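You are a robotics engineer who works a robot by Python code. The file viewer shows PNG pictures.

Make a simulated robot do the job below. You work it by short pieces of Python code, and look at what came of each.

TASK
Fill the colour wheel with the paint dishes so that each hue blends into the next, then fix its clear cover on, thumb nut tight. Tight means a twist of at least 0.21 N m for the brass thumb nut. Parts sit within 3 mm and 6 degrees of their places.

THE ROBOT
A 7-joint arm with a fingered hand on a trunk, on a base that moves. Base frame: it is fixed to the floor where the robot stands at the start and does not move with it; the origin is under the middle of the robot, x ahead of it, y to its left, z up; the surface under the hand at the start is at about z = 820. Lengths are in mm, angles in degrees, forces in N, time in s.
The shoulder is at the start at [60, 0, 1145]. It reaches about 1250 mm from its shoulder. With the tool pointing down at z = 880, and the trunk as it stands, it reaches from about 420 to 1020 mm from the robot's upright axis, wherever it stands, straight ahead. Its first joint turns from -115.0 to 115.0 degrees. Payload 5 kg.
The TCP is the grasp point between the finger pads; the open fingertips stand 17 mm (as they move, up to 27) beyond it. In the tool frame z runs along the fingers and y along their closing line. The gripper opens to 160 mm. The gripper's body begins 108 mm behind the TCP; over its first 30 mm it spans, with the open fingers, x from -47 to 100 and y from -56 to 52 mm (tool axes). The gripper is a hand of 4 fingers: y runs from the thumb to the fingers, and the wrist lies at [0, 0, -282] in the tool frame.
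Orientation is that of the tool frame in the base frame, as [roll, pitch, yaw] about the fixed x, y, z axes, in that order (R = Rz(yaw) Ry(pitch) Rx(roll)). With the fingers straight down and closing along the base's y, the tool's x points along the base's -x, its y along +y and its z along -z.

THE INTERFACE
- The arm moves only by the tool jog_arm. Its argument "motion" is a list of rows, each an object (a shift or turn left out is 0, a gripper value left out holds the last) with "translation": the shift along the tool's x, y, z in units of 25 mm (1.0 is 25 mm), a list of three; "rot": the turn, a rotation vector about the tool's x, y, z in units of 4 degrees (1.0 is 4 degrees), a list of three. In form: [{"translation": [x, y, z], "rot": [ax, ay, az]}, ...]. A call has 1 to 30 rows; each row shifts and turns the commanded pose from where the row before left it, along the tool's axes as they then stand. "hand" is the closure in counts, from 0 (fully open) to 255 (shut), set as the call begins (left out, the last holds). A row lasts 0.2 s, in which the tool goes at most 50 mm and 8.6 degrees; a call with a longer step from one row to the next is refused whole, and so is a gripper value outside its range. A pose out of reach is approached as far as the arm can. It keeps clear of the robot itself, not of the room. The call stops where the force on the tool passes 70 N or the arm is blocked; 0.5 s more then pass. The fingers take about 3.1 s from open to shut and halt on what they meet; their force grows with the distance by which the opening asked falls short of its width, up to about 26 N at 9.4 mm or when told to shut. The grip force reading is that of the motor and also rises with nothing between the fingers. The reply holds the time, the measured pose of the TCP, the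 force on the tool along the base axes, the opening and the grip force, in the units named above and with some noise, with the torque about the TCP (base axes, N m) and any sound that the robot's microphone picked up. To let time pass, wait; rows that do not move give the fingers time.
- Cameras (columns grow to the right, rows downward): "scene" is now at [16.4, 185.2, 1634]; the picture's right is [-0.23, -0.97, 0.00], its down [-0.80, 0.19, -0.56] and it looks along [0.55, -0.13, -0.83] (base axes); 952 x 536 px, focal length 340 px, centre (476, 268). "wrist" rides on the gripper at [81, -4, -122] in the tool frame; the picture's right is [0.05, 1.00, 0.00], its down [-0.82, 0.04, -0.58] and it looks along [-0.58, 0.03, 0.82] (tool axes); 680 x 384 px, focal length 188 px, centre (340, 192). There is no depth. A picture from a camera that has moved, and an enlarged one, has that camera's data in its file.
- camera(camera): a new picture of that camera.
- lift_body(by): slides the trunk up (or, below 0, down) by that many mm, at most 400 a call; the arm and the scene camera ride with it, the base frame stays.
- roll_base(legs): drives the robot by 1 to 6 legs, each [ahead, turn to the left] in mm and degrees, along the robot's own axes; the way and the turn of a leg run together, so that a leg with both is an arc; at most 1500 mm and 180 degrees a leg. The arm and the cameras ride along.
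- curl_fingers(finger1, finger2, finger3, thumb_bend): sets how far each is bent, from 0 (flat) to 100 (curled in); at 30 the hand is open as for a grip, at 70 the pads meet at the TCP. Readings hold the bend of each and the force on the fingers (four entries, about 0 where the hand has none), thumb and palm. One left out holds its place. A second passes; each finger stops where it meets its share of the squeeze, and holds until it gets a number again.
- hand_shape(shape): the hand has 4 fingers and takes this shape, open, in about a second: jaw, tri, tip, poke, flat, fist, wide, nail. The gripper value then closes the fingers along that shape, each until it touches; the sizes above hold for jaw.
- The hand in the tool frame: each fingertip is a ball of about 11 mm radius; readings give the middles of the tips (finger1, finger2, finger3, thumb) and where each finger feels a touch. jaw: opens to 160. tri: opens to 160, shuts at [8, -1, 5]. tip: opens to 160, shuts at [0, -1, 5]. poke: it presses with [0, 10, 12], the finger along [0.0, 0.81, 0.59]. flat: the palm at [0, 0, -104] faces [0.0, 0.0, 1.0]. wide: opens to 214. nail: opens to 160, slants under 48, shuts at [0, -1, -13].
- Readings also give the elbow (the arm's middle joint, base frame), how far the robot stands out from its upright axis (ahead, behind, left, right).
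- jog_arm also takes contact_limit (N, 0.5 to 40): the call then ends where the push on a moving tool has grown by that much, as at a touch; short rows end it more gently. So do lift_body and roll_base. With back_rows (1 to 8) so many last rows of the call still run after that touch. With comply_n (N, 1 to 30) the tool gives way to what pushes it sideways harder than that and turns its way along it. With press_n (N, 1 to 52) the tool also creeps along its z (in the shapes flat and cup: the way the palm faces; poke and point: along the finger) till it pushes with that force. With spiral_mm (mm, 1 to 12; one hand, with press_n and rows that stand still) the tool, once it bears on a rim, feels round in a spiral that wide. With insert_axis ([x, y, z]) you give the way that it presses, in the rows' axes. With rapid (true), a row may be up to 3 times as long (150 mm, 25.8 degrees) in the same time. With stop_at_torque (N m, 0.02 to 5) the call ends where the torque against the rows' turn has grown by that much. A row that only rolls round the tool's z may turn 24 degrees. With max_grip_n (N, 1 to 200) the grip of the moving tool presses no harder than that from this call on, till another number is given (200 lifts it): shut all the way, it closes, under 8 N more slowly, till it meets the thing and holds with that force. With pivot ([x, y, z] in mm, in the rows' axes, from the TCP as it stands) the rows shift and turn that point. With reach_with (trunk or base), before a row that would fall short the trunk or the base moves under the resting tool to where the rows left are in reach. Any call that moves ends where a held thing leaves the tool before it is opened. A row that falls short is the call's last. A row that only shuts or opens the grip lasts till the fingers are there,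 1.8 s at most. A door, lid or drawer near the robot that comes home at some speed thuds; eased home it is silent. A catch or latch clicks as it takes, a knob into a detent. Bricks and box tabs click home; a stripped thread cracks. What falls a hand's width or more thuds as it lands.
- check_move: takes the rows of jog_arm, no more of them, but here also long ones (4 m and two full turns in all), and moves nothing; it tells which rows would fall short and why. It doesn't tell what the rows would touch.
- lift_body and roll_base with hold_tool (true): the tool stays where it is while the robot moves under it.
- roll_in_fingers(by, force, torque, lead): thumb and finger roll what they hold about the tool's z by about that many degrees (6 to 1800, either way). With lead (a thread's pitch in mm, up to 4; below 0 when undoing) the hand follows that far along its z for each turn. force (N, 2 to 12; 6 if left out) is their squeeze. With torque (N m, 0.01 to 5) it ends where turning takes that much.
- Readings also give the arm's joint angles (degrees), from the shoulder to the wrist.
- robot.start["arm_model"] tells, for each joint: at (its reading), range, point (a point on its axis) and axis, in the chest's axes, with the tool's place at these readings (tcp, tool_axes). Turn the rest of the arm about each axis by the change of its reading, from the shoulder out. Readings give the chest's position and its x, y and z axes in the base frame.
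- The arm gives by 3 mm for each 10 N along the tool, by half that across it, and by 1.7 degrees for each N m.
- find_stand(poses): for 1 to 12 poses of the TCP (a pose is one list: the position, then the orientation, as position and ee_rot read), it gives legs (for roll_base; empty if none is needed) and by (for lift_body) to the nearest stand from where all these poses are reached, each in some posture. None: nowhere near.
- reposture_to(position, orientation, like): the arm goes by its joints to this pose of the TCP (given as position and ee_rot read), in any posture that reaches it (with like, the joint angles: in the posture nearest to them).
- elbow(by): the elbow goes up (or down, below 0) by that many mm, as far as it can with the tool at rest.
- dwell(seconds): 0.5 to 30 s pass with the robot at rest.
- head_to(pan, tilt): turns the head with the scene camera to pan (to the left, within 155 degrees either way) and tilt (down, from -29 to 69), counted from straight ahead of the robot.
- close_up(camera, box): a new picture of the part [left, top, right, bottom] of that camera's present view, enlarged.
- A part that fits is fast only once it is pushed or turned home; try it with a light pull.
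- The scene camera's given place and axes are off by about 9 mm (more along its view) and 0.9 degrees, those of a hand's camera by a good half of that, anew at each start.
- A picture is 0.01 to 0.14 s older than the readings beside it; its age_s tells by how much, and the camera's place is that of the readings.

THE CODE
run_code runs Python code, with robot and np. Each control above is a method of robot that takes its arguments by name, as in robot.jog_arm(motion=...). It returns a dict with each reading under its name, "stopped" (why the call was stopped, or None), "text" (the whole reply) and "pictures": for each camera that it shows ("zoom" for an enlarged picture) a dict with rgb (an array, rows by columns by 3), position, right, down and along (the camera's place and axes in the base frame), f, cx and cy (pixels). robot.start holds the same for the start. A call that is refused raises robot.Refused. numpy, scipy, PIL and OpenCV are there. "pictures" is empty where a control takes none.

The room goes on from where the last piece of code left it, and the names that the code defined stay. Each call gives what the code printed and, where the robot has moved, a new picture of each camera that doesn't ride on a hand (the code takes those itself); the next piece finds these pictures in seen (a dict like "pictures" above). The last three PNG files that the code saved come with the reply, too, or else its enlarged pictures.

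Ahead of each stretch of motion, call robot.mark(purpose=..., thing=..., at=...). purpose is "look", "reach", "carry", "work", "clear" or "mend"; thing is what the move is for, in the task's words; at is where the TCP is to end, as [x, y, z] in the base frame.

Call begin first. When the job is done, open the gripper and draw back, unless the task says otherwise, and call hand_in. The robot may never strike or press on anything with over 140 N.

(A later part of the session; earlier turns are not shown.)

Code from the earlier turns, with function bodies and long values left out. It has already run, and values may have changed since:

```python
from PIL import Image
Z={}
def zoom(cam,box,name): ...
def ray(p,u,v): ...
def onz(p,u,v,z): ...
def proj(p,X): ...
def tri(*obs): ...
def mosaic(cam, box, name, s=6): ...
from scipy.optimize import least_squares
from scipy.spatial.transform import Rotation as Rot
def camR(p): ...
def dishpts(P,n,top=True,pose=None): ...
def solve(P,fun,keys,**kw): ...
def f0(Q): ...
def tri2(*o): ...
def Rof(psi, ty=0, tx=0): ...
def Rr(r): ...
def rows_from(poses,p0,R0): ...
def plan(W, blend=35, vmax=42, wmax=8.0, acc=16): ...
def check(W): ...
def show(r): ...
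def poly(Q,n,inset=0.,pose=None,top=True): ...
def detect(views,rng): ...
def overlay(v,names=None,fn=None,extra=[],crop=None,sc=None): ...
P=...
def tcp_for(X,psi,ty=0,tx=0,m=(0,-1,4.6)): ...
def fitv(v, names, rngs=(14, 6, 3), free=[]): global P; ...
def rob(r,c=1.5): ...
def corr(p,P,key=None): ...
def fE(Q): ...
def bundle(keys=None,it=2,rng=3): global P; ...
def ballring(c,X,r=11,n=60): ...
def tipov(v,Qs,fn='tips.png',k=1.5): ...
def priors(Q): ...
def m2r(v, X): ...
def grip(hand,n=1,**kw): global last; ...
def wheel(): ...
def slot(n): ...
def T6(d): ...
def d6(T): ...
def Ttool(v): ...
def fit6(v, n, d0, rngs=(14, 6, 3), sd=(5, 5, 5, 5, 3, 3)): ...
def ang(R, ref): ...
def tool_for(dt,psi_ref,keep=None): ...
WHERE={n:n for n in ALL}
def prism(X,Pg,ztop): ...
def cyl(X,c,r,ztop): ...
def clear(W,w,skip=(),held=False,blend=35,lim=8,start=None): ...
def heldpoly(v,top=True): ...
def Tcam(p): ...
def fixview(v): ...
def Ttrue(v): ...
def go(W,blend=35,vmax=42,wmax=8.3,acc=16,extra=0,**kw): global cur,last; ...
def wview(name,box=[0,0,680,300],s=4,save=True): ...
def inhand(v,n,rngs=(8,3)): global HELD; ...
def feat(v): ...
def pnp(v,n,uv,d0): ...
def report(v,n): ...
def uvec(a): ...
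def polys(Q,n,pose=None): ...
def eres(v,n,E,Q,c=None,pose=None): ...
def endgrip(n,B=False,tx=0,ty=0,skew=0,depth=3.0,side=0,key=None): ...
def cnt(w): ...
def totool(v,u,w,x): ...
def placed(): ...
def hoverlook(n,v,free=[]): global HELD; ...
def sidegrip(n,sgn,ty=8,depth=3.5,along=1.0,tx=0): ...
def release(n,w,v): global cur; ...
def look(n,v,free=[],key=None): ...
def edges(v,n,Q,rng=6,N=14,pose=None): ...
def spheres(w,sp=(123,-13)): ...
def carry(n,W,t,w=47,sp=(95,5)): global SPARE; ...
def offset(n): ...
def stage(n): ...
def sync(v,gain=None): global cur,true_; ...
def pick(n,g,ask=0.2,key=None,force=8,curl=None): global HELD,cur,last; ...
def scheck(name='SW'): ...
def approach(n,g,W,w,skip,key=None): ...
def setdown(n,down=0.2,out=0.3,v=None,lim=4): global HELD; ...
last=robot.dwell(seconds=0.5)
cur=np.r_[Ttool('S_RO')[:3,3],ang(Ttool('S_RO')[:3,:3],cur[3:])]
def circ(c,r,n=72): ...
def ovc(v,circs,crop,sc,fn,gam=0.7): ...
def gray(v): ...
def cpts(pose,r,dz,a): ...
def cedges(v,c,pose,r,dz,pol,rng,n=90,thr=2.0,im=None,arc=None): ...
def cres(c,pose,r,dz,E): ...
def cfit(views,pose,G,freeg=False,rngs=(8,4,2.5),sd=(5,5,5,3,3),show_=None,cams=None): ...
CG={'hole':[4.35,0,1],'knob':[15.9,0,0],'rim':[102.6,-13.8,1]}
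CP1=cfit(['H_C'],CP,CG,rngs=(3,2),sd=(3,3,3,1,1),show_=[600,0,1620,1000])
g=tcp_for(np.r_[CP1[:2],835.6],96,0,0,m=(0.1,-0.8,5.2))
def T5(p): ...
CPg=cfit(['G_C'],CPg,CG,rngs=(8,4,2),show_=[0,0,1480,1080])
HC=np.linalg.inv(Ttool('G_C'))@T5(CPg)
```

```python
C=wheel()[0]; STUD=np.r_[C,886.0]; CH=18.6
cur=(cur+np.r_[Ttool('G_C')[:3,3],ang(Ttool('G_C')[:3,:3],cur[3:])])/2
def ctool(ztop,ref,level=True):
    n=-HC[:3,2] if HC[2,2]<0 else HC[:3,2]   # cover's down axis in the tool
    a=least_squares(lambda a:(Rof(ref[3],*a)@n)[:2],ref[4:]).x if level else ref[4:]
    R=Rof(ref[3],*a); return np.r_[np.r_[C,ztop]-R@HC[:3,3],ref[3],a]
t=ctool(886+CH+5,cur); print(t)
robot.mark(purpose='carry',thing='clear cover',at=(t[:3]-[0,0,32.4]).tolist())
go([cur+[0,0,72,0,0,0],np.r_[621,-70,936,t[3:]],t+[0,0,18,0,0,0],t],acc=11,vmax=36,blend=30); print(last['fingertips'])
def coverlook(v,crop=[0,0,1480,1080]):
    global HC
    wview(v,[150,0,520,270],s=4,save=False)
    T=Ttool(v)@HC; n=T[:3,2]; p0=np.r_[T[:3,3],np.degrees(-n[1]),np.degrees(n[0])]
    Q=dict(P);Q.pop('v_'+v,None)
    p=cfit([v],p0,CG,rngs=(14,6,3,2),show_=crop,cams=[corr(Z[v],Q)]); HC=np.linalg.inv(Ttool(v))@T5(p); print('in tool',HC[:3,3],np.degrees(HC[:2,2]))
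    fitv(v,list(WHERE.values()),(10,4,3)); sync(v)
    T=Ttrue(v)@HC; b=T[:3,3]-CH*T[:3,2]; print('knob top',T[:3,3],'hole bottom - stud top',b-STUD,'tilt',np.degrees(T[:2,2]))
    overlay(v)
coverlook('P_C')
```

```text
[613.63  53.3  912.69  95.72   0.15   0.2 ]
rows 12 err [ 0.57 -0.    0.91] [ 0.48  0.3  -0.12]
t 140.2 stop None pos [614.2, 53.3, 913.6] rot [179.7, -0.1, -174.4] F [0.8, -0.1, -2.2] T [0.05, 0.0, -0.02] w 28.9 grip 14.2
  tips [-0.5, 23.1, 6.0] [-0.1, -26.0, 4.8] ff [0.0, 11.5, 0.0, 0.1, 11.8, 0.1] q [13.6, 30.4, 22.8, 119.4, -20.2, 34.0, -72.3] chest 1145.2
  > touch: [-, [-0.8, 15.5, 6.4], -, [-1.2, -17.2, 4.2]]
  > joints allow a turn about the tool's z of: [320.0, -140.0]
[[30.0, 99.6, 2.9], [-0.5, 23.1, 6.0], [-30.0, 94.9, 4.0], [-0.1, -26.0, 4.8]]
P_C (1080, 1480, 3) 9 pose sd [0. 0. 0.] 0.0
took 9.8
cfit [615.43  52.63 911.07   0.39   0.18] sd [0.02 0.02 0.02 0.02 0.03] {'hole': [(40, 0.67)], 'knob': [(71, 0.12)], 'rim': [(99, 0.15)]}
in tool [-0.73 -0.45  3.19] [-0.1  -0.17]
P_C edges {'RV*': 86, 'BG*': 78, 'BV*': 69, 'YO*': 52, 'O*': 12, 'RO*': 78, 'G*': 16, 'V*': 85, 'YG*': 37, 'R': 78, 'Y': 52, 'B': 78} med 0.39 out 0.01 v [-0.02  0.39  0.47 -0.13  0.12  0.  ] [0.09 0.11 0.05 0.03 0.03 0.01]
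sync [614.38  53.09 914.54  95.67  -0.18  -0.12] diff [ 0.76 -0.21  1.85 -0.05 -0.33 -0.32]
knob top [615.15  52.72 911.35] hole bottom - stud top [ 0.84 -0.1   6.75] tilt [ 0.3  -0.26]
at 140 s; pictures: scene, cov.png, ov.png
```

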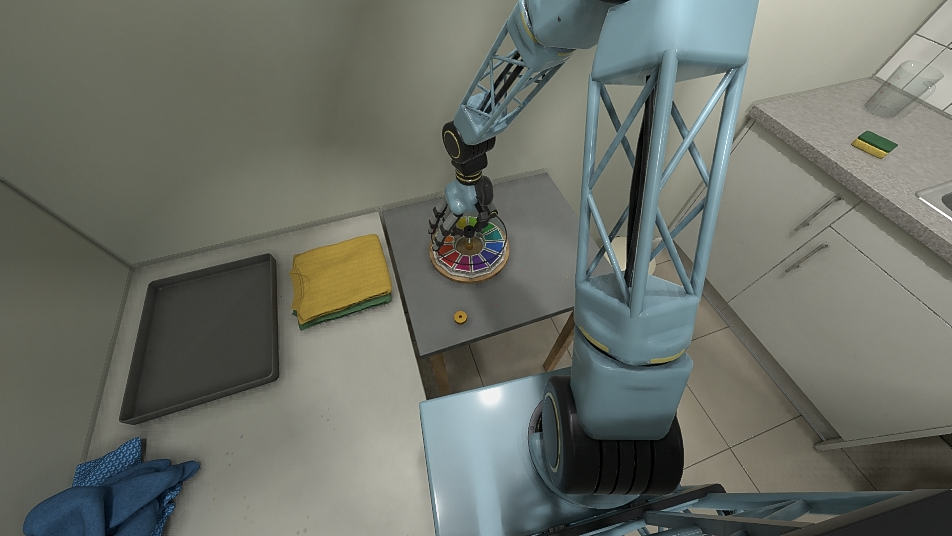

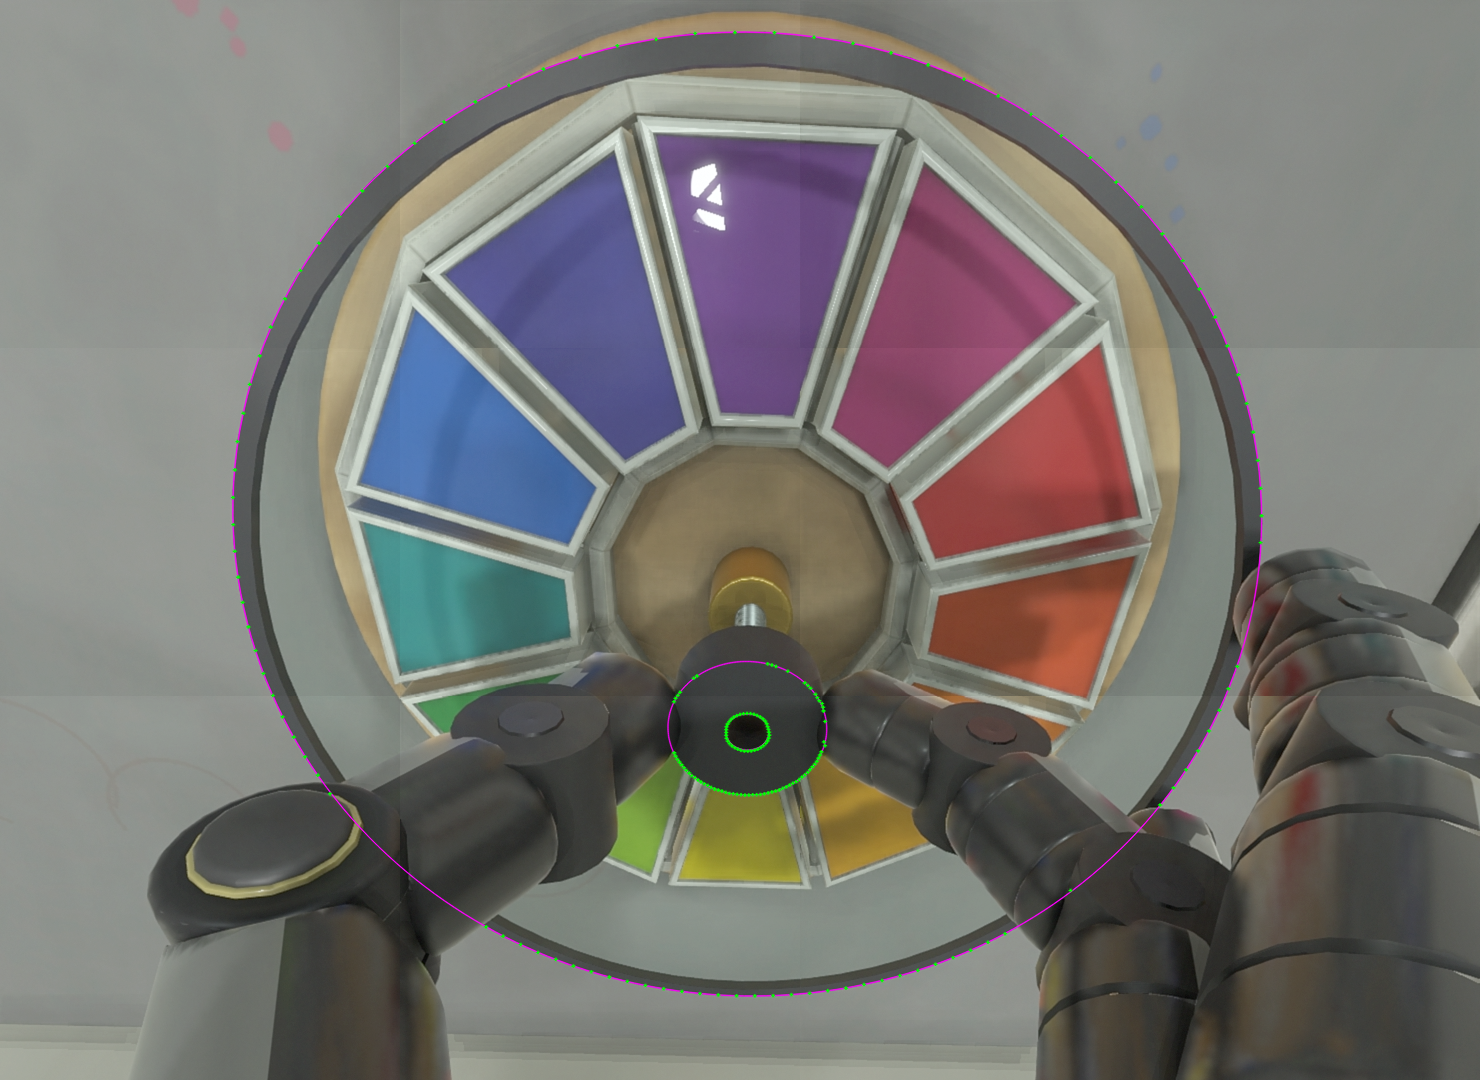

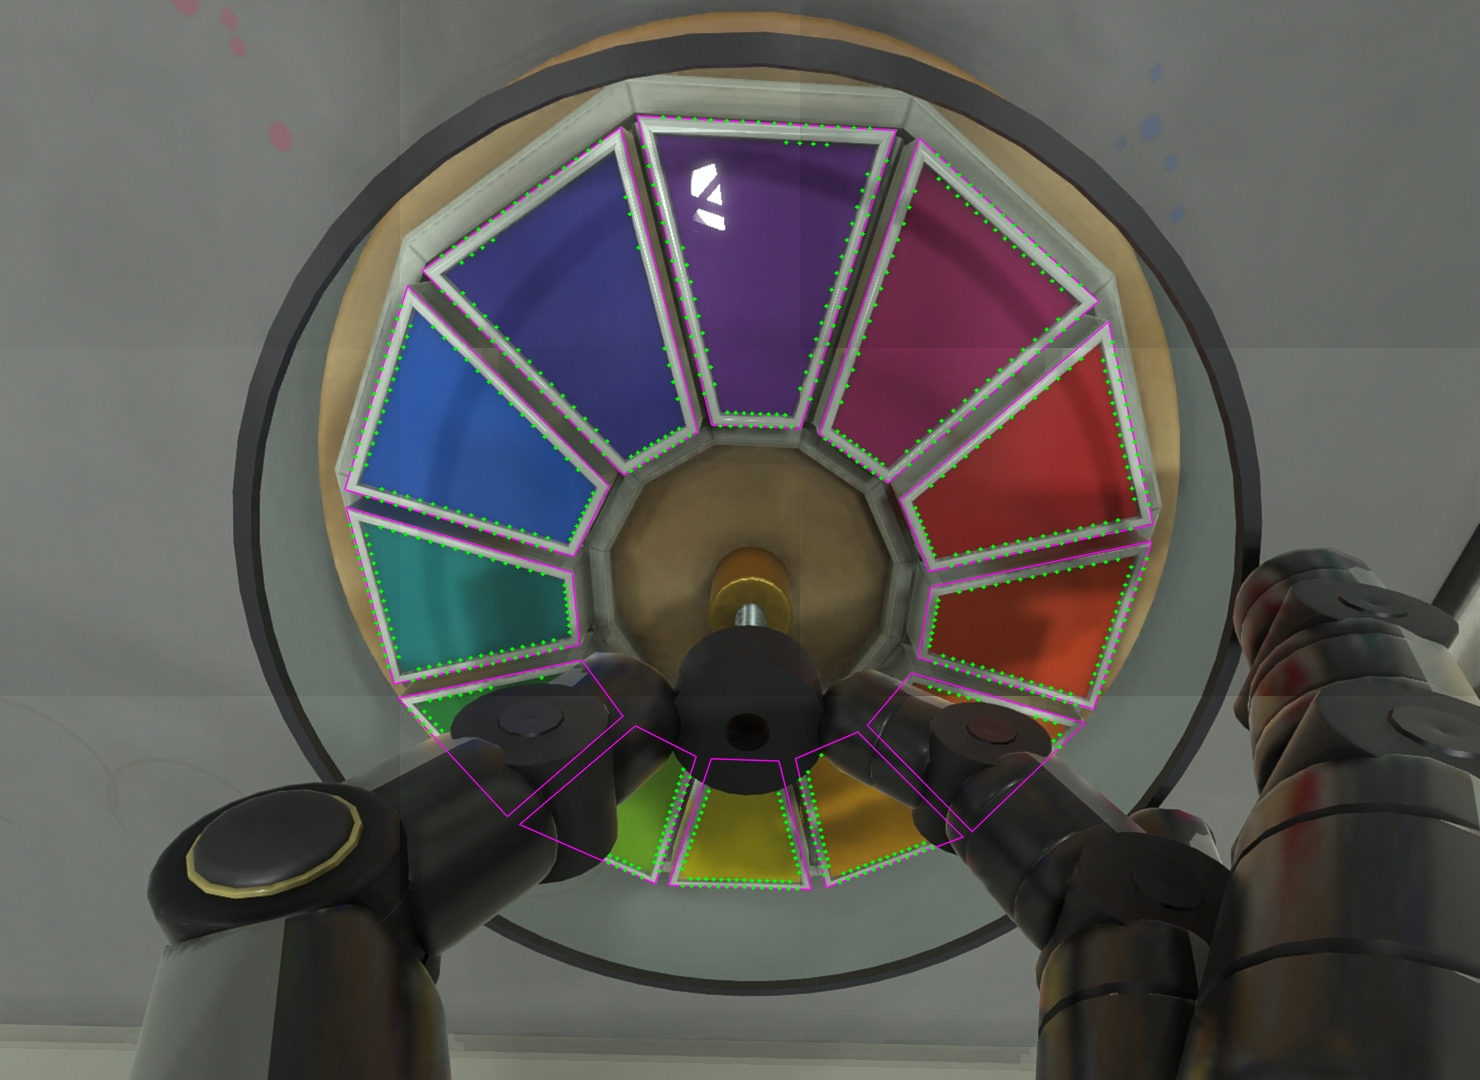

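```python
t=ctool(858.6+CH-0.8,cur); print(t-cur)
go([np.r_[t[:2],cur[2]-3,t[3:]],t],blend=2,acc=1.6,vmax=3.6,wmax=0.7,contact_limit=5,extra=2)
coverlook('Q_C')
```

```text
[ -0.77   0.14 -34.49   0.     0.19   0.21]
rows 14 err [-0.73 -1.39 -0.18] [ 0.19 -0.19 -0.08]
t 143.2 stop None pos [612.7, 51.9, 879.4] rot [180.0, 0.3, -174.4] F [1.0, 0.9, -0.6] T [-0.02, -0.01, 0.01] w 28.8 grip 14.0
  tips [-0.5, 23.1, 6.0] [-0.1, -26.0, 4.8] ff [0.0, 12.1, 0.0, 0.1, 12.6, 0.0] q [11.6, 33.3, 20.4, 120.2, -22.7, 29.8, -70.0] chest 1145.2
  > mean force: [0.24, 0.66, -0.08]
  > touch: [-, [-0.7, 15.7, 6.0], -, [-1.5, -17.7, 5.0]]
  > joints allow a turn about the tool's z of: [320.0, -140.0]
Q_C (1080, 1480, 3) 9 pose sd [0. 0. 0.] 0.0
took 10.4
cfit [614.18  52.19 876.59  -0.03  -0.03] sd [0.02 0.03 0.02 0.03 0.03] {'hole': [(11, 1.12)], 'knob': [(77, 0.18)], 'rim': [(98, 0.14)]}
in tool [-0.82 -0.26  3.22] [-0.31  0.05]
Q_C edges {'RV*': 79, 'BG*': 61, 'BV*': 58, 'YO*': 77, 'O*': 3, 'RO*': 61, 'V*': 84, 'YG*': 64, 'R': 56, 'Y': 64, 'B': 78} med 0.4 out 0.04 v [ 0.34  0.21  0.26 -0.13  0.02  0.  ] [0.05 0.07 0.04 0.02 0.02 0.01]
sync [613.61  52.29 880.03  95.67   0.3    0.12] diff [ 0.19 -1.    0.44 -0.01  0.21 -0.05]
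knob top [614.48  52.11 876.81] hole bottom - stud top [  0.27  -0.84 -27.79] tilt [-0.01  0.16]
at 143 s; pictures: scene, cov.png, ov.png
```

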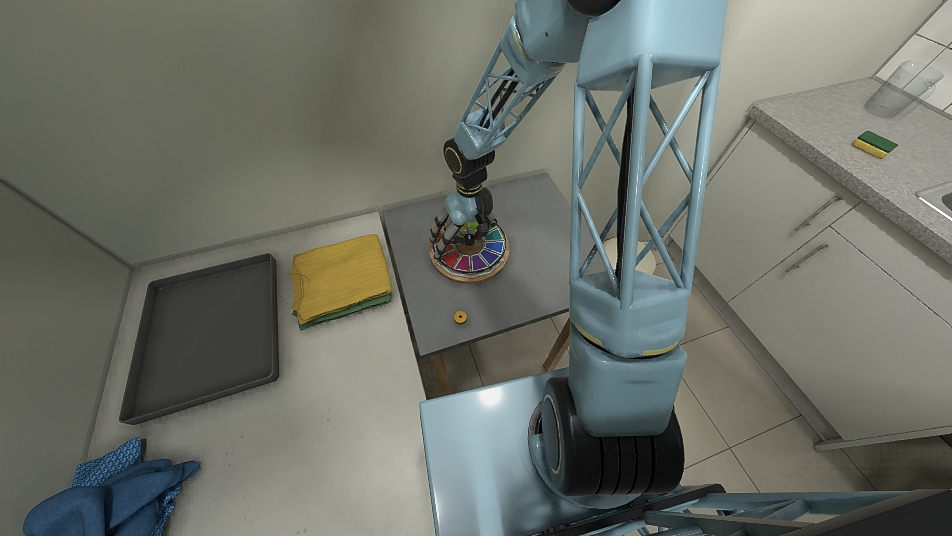

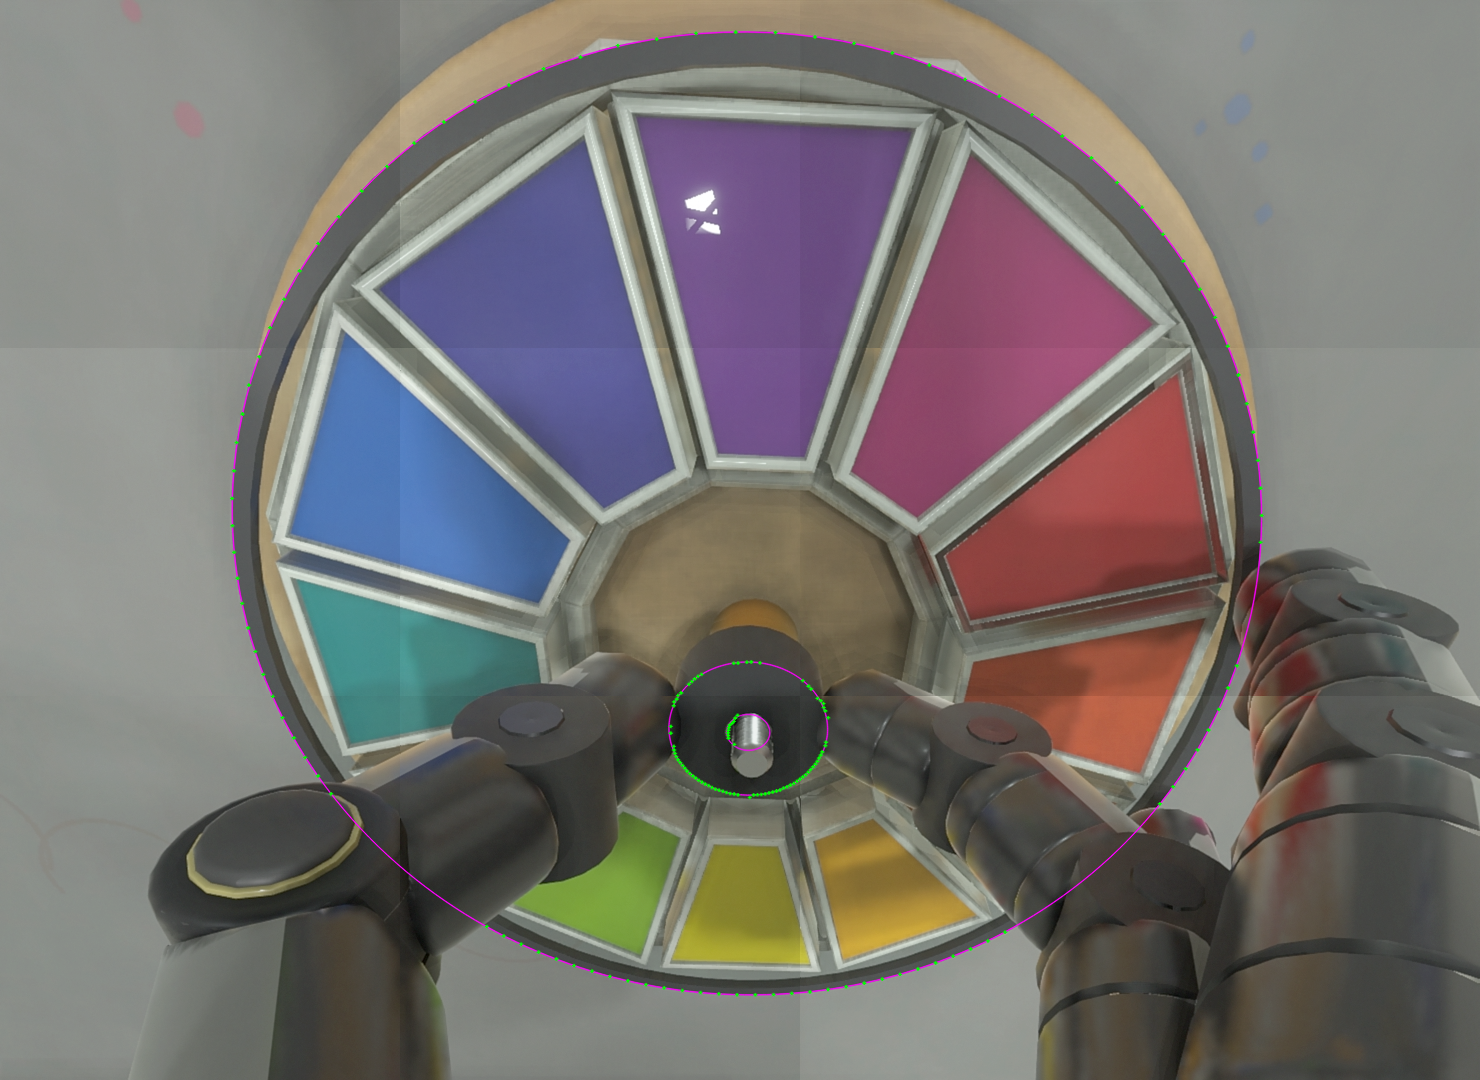

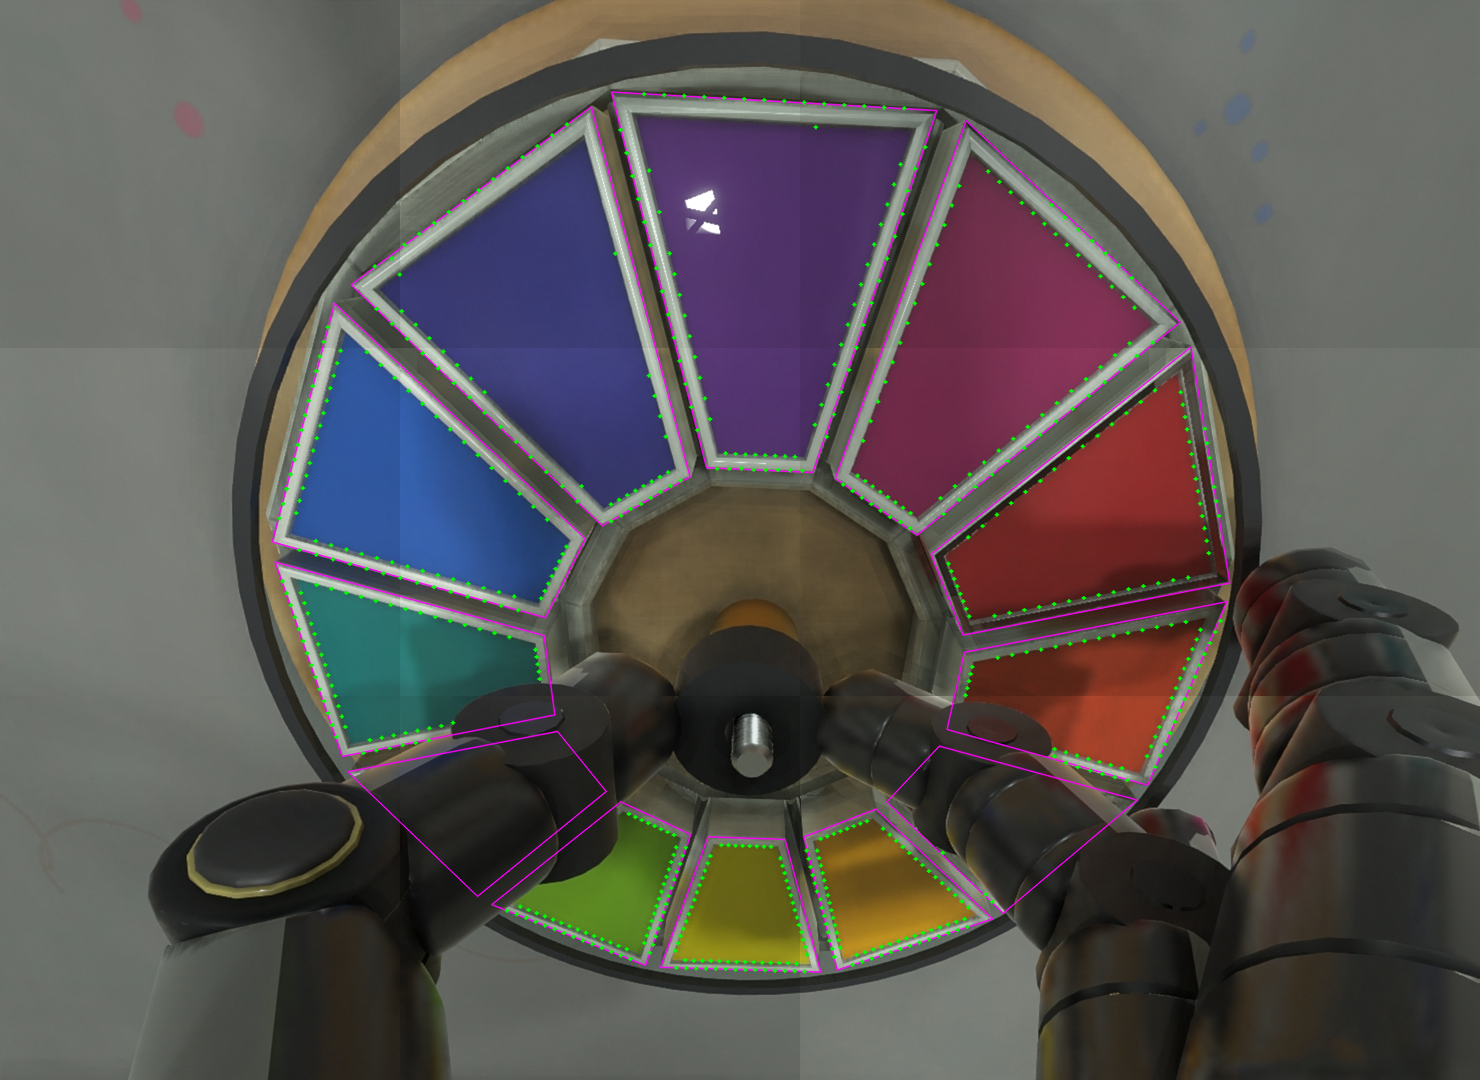

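```python
NG={'hole':[4.2,0,1],'top':[16,0,0]}
NP=cfit(['H_YO','H_BV','H_BG','S1'],[404,122.5,834.6,0,0],NG,freeg=True,rngs=(6,3,2),sd=(3,3,3,.005,.005),show_=[700,0,1250,450])
robot.mark(purpose='clear',thing='clear cover',at=(cur[:3]+[0,0,40]).tolist())
grip(cnt(46),n=2)
g=tcp_for(np.r_[NP[:2],839.3-5.2],96,0,0,m=(0.1,-0.7,5.2)); print(g)
W=[cur+[0,0,48,0,0,0],np.r_[g[:2],905,g[3:]],g+[0,0,22,0,0,0]]
print(check(W+[g]))
```

```text
cfit [404.27 122.55 834.61   0.    -0.  ] sd [0.01 0.01 0.03 0.   0.  ] {'hole': [(40, 0.16), (9, 1.02), (40, 0.34), (40, 0.19)], 'top': [(117, 0.16), (48, 0.97), (104, 0.33), (120, 0.19)]}
{'hole': [4.290782325198353, 0.0022091918589249287, 1], 'top': [16.051047492465834, -0.002209220516171935, 0]}
t 145.1 stop None pos [613.2, 54.0, 878.8] rot [180.0, 0.3, -174.4] F [0.3, 1.3, 2.7] T [-0.05, -0.02, 0.0] w 39.1 grip 0.0
  tips [-0.1, 24.9, 5.1] [0.5, -31.9, 4.1] ff [0.0, 0.1, 0.1, 0.2, 2.0, 0.1] q [11.4, 33.4, 20.3, 120.2, -22.8, 29.7, -69.9] chest 1145.1
  > mean force: [-0.23, 0.22, 2.28]
  > touch: [-, -, -, [3.5, -34.4, 16.2]]
  > joints allow a turn about the tool's z of: [320.0, -140.0]
[404.29 123.26 839.3   96.     0.     0.  ]
every row is in reach
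fingertips at the last pose, as now bent (base frame): [[361.0, 238.0, 848.0], [401.0, 150.0, 834.0], [421.0, 245.0, 849.0], [407.0, 92.0, 836.0]]
at 145 s; pictures: scene, cov.png
```

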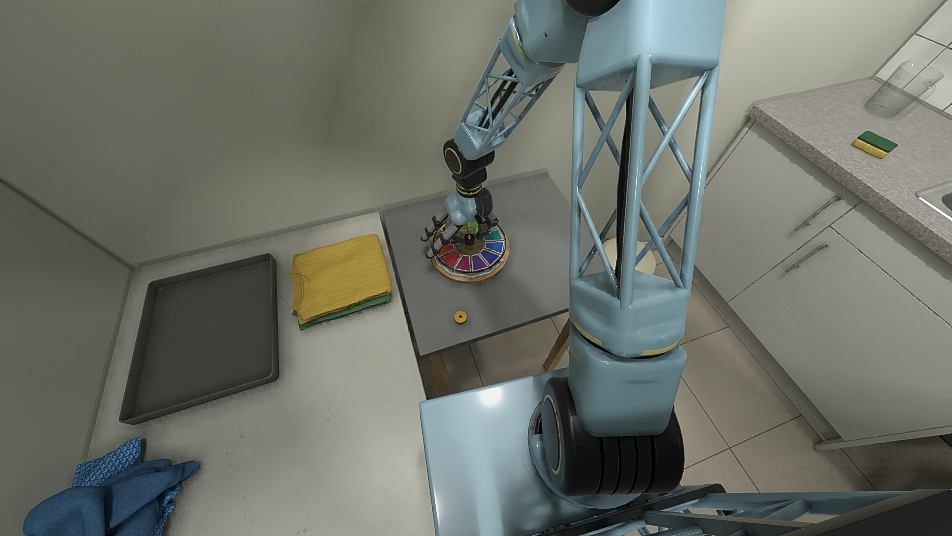

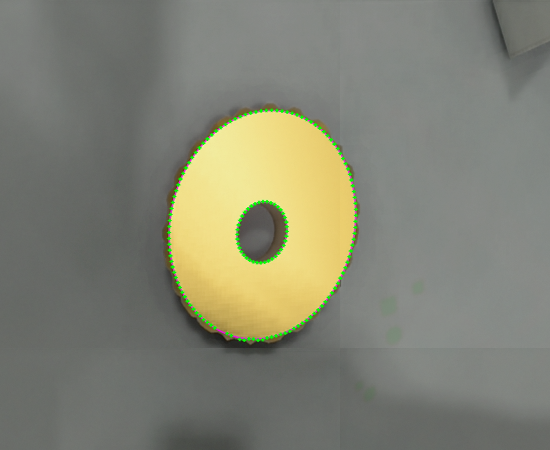

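```python
robot.mark(purpose='reach',thing='thumb nut',at=g[:3].tolist())
go(W,hand=cnt(46),acc=13)
wview('H_N',[150,0,560,270],s=4,save=False)
Q=dict(P); NP1=cfit(['H_N'],NP,NG,rngs=(12,5,2),sd=(5,5,.7,.3,.3),show_=[400,400,1100,900])
print('nut - cur',NP1[:3]-Ttool('H_N')[:3,3])
mosaic('scene',[420,205,520,290],'SW3',s=6); Image.fromarray(Z['SW3']['rgb']).resize((1200,1020),Image.BICUBIC).save('sw.png')
```

```text
rows 11 err [ 1.11 -0.76 -1.8 ] [ 0.12 -0.19  0.1 ]
t 147.8 stop None pos [405.4, 122.5, 859.5] rot [179.9, 0.2, -173.9] F [-1.0, -0.6, -0.2] T [-0.01, 0.0, -0.02] w 45.1 grip 0.1
  tips [-0.2, 33.9, 7.1] [0.5, -35.9, 5.6] ff [0.1, 0.0, 0.0, 0.1, 0.0, 0.0] q [-6.8, 24.1, 13.9, 146.0, -28.5, 11.8, -48.6] chest 1145.2
  > joints allow a turn about the tool's z of: [320.0, -170.0]
H_N (1080, 1640, 3) 9 pose sd [0. 0. 0.] 0.0
took 10.9
cfit [404.08 122.34 834.98  -0.16  -0.12] sd [0.13 0.03 0.24 0.23 0.23] {'hole': [(30, 0.26)], 'top': [(104, 0.39)]}
nut - cur [ -1.42  -0.7  -24.82]
SW3 (510, 600, 3) 1 pose sd [0. 0. 0.] 0.0
at 148 s; pictures: scene, cov.png, sw.png
```

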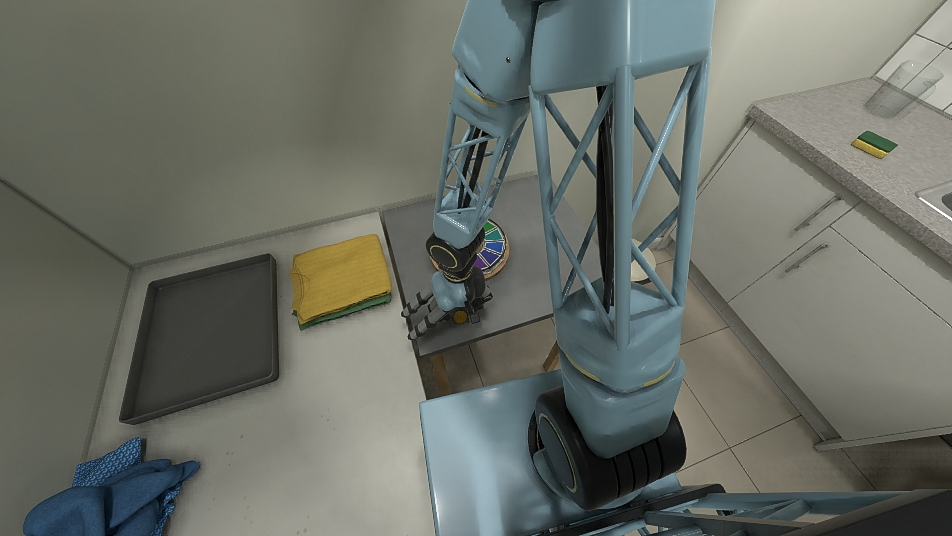

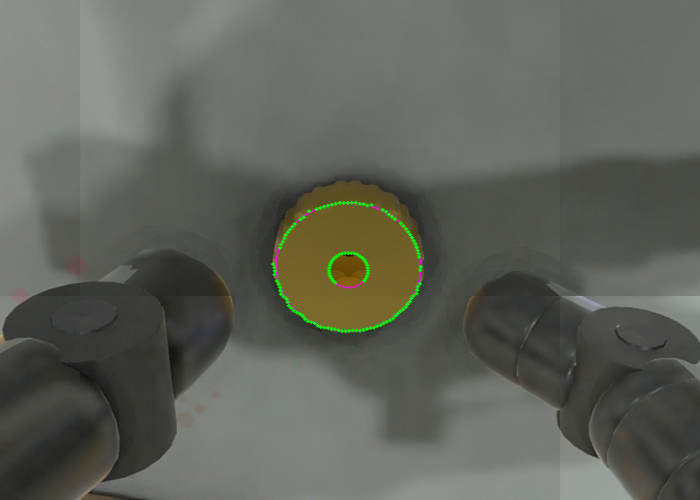

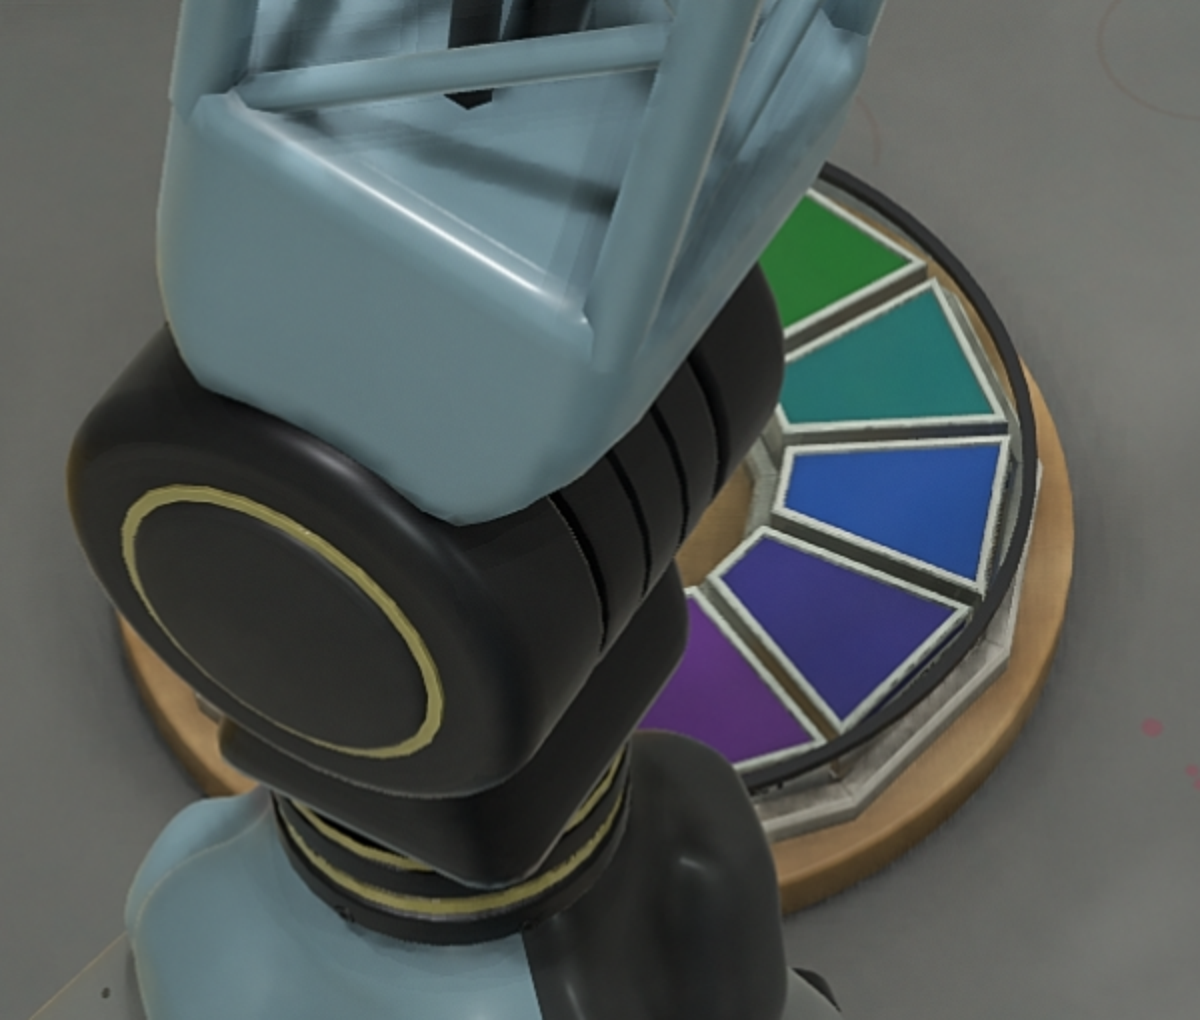

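```python
true_=np.r_[Ttool('H_N')[:3,3],ang(Ttool('H_N')[:3,:3],cur[3:])]; print(true_-cur); cur=cur+0.75*(true_-cur)
g=tcp_for(np.r_[NP1[:2],839.4-5.2],96,0,0,m=(0.0,-0.6,5.2)); print(g-cur)
go([np.r_[g[:2],g[2]+0.55*(cur[2]-g[2]),g[3:]],g],blend=8,acc=4.5,contact_limit=4)
grip(255,n=6,max_grip_n=10); print(last['fingertips'])
wview('G_N',[270,130,410,225],s=6,save=False)
NPg=cfit(['G_N'],NP1,NG,rngs=(16,6,3,2),sd=(5,5,.7,1,1),show_=[0,0,840,570])
HNUT=np.linalg.inv(Ttool('G_N'))@T5(NPg); print('in tool',HNUT[:3,3],np.degrees(HNUT[:2,2]))
```

```text
[ 1.21 -0.22 -1.5   0.11  0.21 -0.07]
[ -1.18  -0.16 -20.78  -0.08  -0.15   0.05]
rows 5 err [-0.42 -1.63  0.  ] [-0.3  -0.03  0.2 ]
t 149.5 stop None pos [403.6, 121.3, 839.4] rot [-179.7, 0.0, -173.8] F [-0.1, 0.3, -0.2] T [0.03, 0.0, 0.0] w 45.1 grip 0.0
  tips [-0.2, 33.9, 7.1] [0.5, -35.9, 5.6] ff [0.1, 0.1, 0.0, 0.0, 0.0, 0.1] q [-11.4, 26.9, 9.2, 146.0, -30.6, 8.8, -46.1] chest 1145.2
  > joints allow a turn about the tool's z of: [320.0, -170.0]
t 151.7 stop None pos [403.6, 121.2, 839.2] rot [-179.6, -0.1, -173.8] F [0.0, -0.7, 0.5] T [0.0, 0.0, 0.0] w 25.2 grip 10.0
  tips [-0.4, 22.5, 5.1] [1.0, -25.2, 3.4] ff [0.0, 9.8, 0.0, 0.0, 9.9, 0.0] q [-11.5, 26.9, 9.1, 146.0, -30.7, 8.8, -46.1] chest 1145.2
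  > mean force: [0.16, -0.05, 0.12]
  > touch: [-, [0.4, 15.5, 6.2], -, [-0.1, -15.6, 4.1]]
  > joints allow a turn about the tool's z of: [320.0, -170.0]
[[30.1, 102.8, 1.2], [-0.4, 22.5, 5.1], [-30.0, 102.1, 1.8], [1.0, -25.2, 3.4]]
G_N (570, 840, 3) 4 pose sd [0. 0. 0.] 0.0
took 5.2
cfit [404.13 122.03 835.29  -1.36   0.5 ] sd [0.15 0.03 0.24 0.2  0.24] {'hole': [(33, 0.76)], 'top': [(76, 0.28)]}
in tool [-0.92 -0.04  4.3 ] [-0.63  0.87]
at 152 s; pictures: scene, cov.png
```

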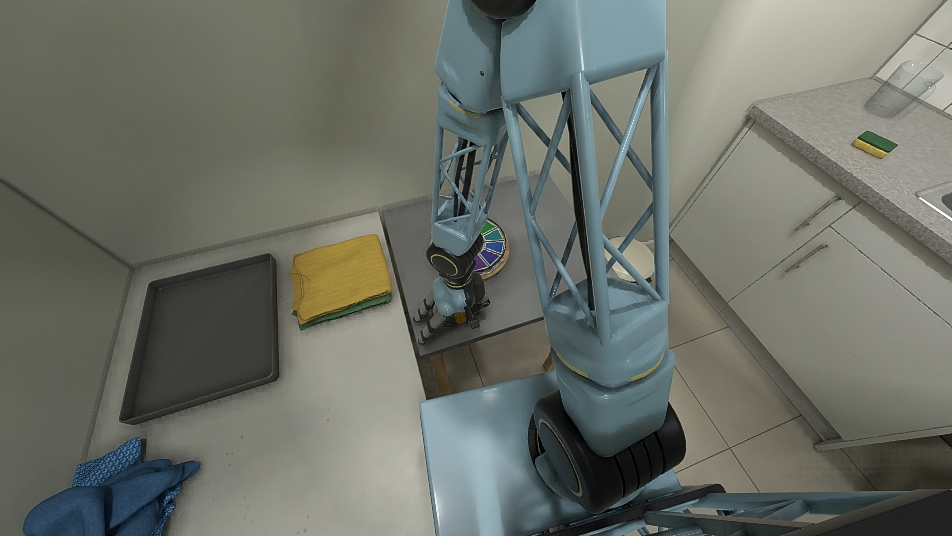

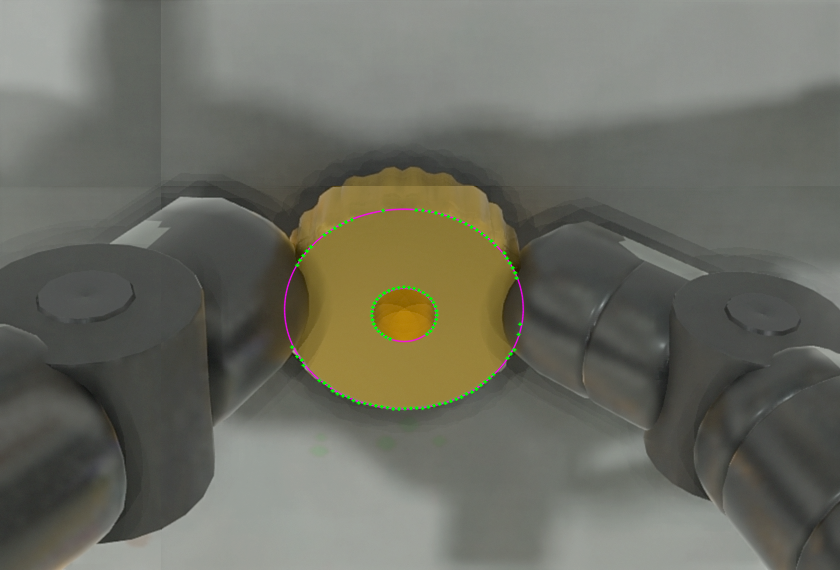

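```python
NH=14.7
HNUT[:3,:3]=(np.linalg.inv(Ttool('G_N'))@T5(np.r_[NPg[:3],0,0]))[:3,:3]
cur=(cur+np.r_[Ttool('G_N')[:3,3],ang(Ttool('G_N')[:3,:3],cur[3:])])/2
def ntool(ztop,psi,tt=(0,0)):
    R=Rof(psi,*tt); return np.r_[np.r_[C,ztop]-R@HNUT[:3,3],psi,tt]
t=ntool(886+NH+5,96); print(t)
robot.mark(purpose='carry',thing='thumb nut',at=(t[:3]-[0,0,7]).tolist())
go([cur+[0,0,75,0,0,0],t+[0,0,22,0,0,0],t],acc=11,vmax=36,blend=30)
def nutlook(v,sd=(3,3,.6,1,1),rngs=(14,6,3,2)):
    global HNUT
    wview(v,[150,0,520,270],s=5,save=False)
    T=Ttool(v)@HNUT; n=T[:3,2]; p0=np.r_[T[:3,3],np.degrees(-n[1]),np.degrees(n[0])]
    Q=dict(P);Q.pop('v_'+v,None)
    p=cfit([v],p0,NG,rngs=rngs,sd=sd,show_=[600,650,1300,1150],cams=[corr(Z[v],Q)]); H=np.linalg.inv(Ttool(v))@T5(p); print('in tool',H[:3,3],np.degrees(H[:2,2]))
    fitv(v,list(WHERE.values()),(10,4,3)); sync(v)
    T=Ttrue(v)@H; b=T[:3,3]-NH*T[:3,2]; print('nut top',T[:3,3],'bottom - stud top',b-STUD,'tilt',np.degrees(T[:2,2]))
    overlay(v); HNUT=H
nutlook('P_N')
```

```text
[613.29  52.85 910.    96.     0.     0.  ]
rows 12 err [-1.09 -0.05 -1.  ] [-0.22  0.18 -0.2 ]
t 154.5 stop None pos [612.2, 52.8, 909.0] rot [-179.8, -0.2, -174.2] F [-0.3, -0.1, -1.1] T [0.01, -0.06, -0.02] w 25.2 grip 9.8
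  tips [-0.4, 22.5, 5.1] [1.0, -25.2, 3.4] ff [0.0, 9.7, 0.1, 0.0, 9.6, 0.0] q [13.3, 30.7, 22.7, 119.8, -21.3, 33.6, -71.3] chest 1145.2
  > touch: [-, [-0.3, 15.1, 6.2], -, [-0.3, -14.7, 3.6]]
  > joints allow a turn about the tool's z of: [320.0, -140.0]
P_N (1350, 1850, 3) 12 pose sd [0. 0. 0.] 0.0
took 12.4
cfit [613.89  52.36 904.53  -0.28   0.4 ] sd [0.16 0.03 0.26 0.24 0.28] {'hole': [(40, 0.38)], 'top': [(83, 0.38)]}
in tool [-1.27  0.    4.79] [-0.21  0.05]
P_N edges {'RV*': 80, 'BG*': 78, 'BV*': 65, 'YO*': 55, 'O*': 4, 'RO*': 76, 'G*': 9, 'V*': 78, 'YG*': 41, 'R': 78, 'Y': 56, 'B': 78} med 0.48 out 0.05 v [ 0.29 -0.07  0.73 -0.08  0.15 -0.03] [0.07 0.09 0.04 0.02 0.02 0.01]
sync [612.62  51.95 909.84  95.75  -0.37   0.26] diff [-0.67 -0.9  -0.16 -0.25 -0.37  0.26]
nut top [613.85  52.06 905.03] bottom - stud top [-0.49 -0.94  4.34] tilt [0.55 0.36]
at 155 s; pictures: scene, cov.png, ov.png
```

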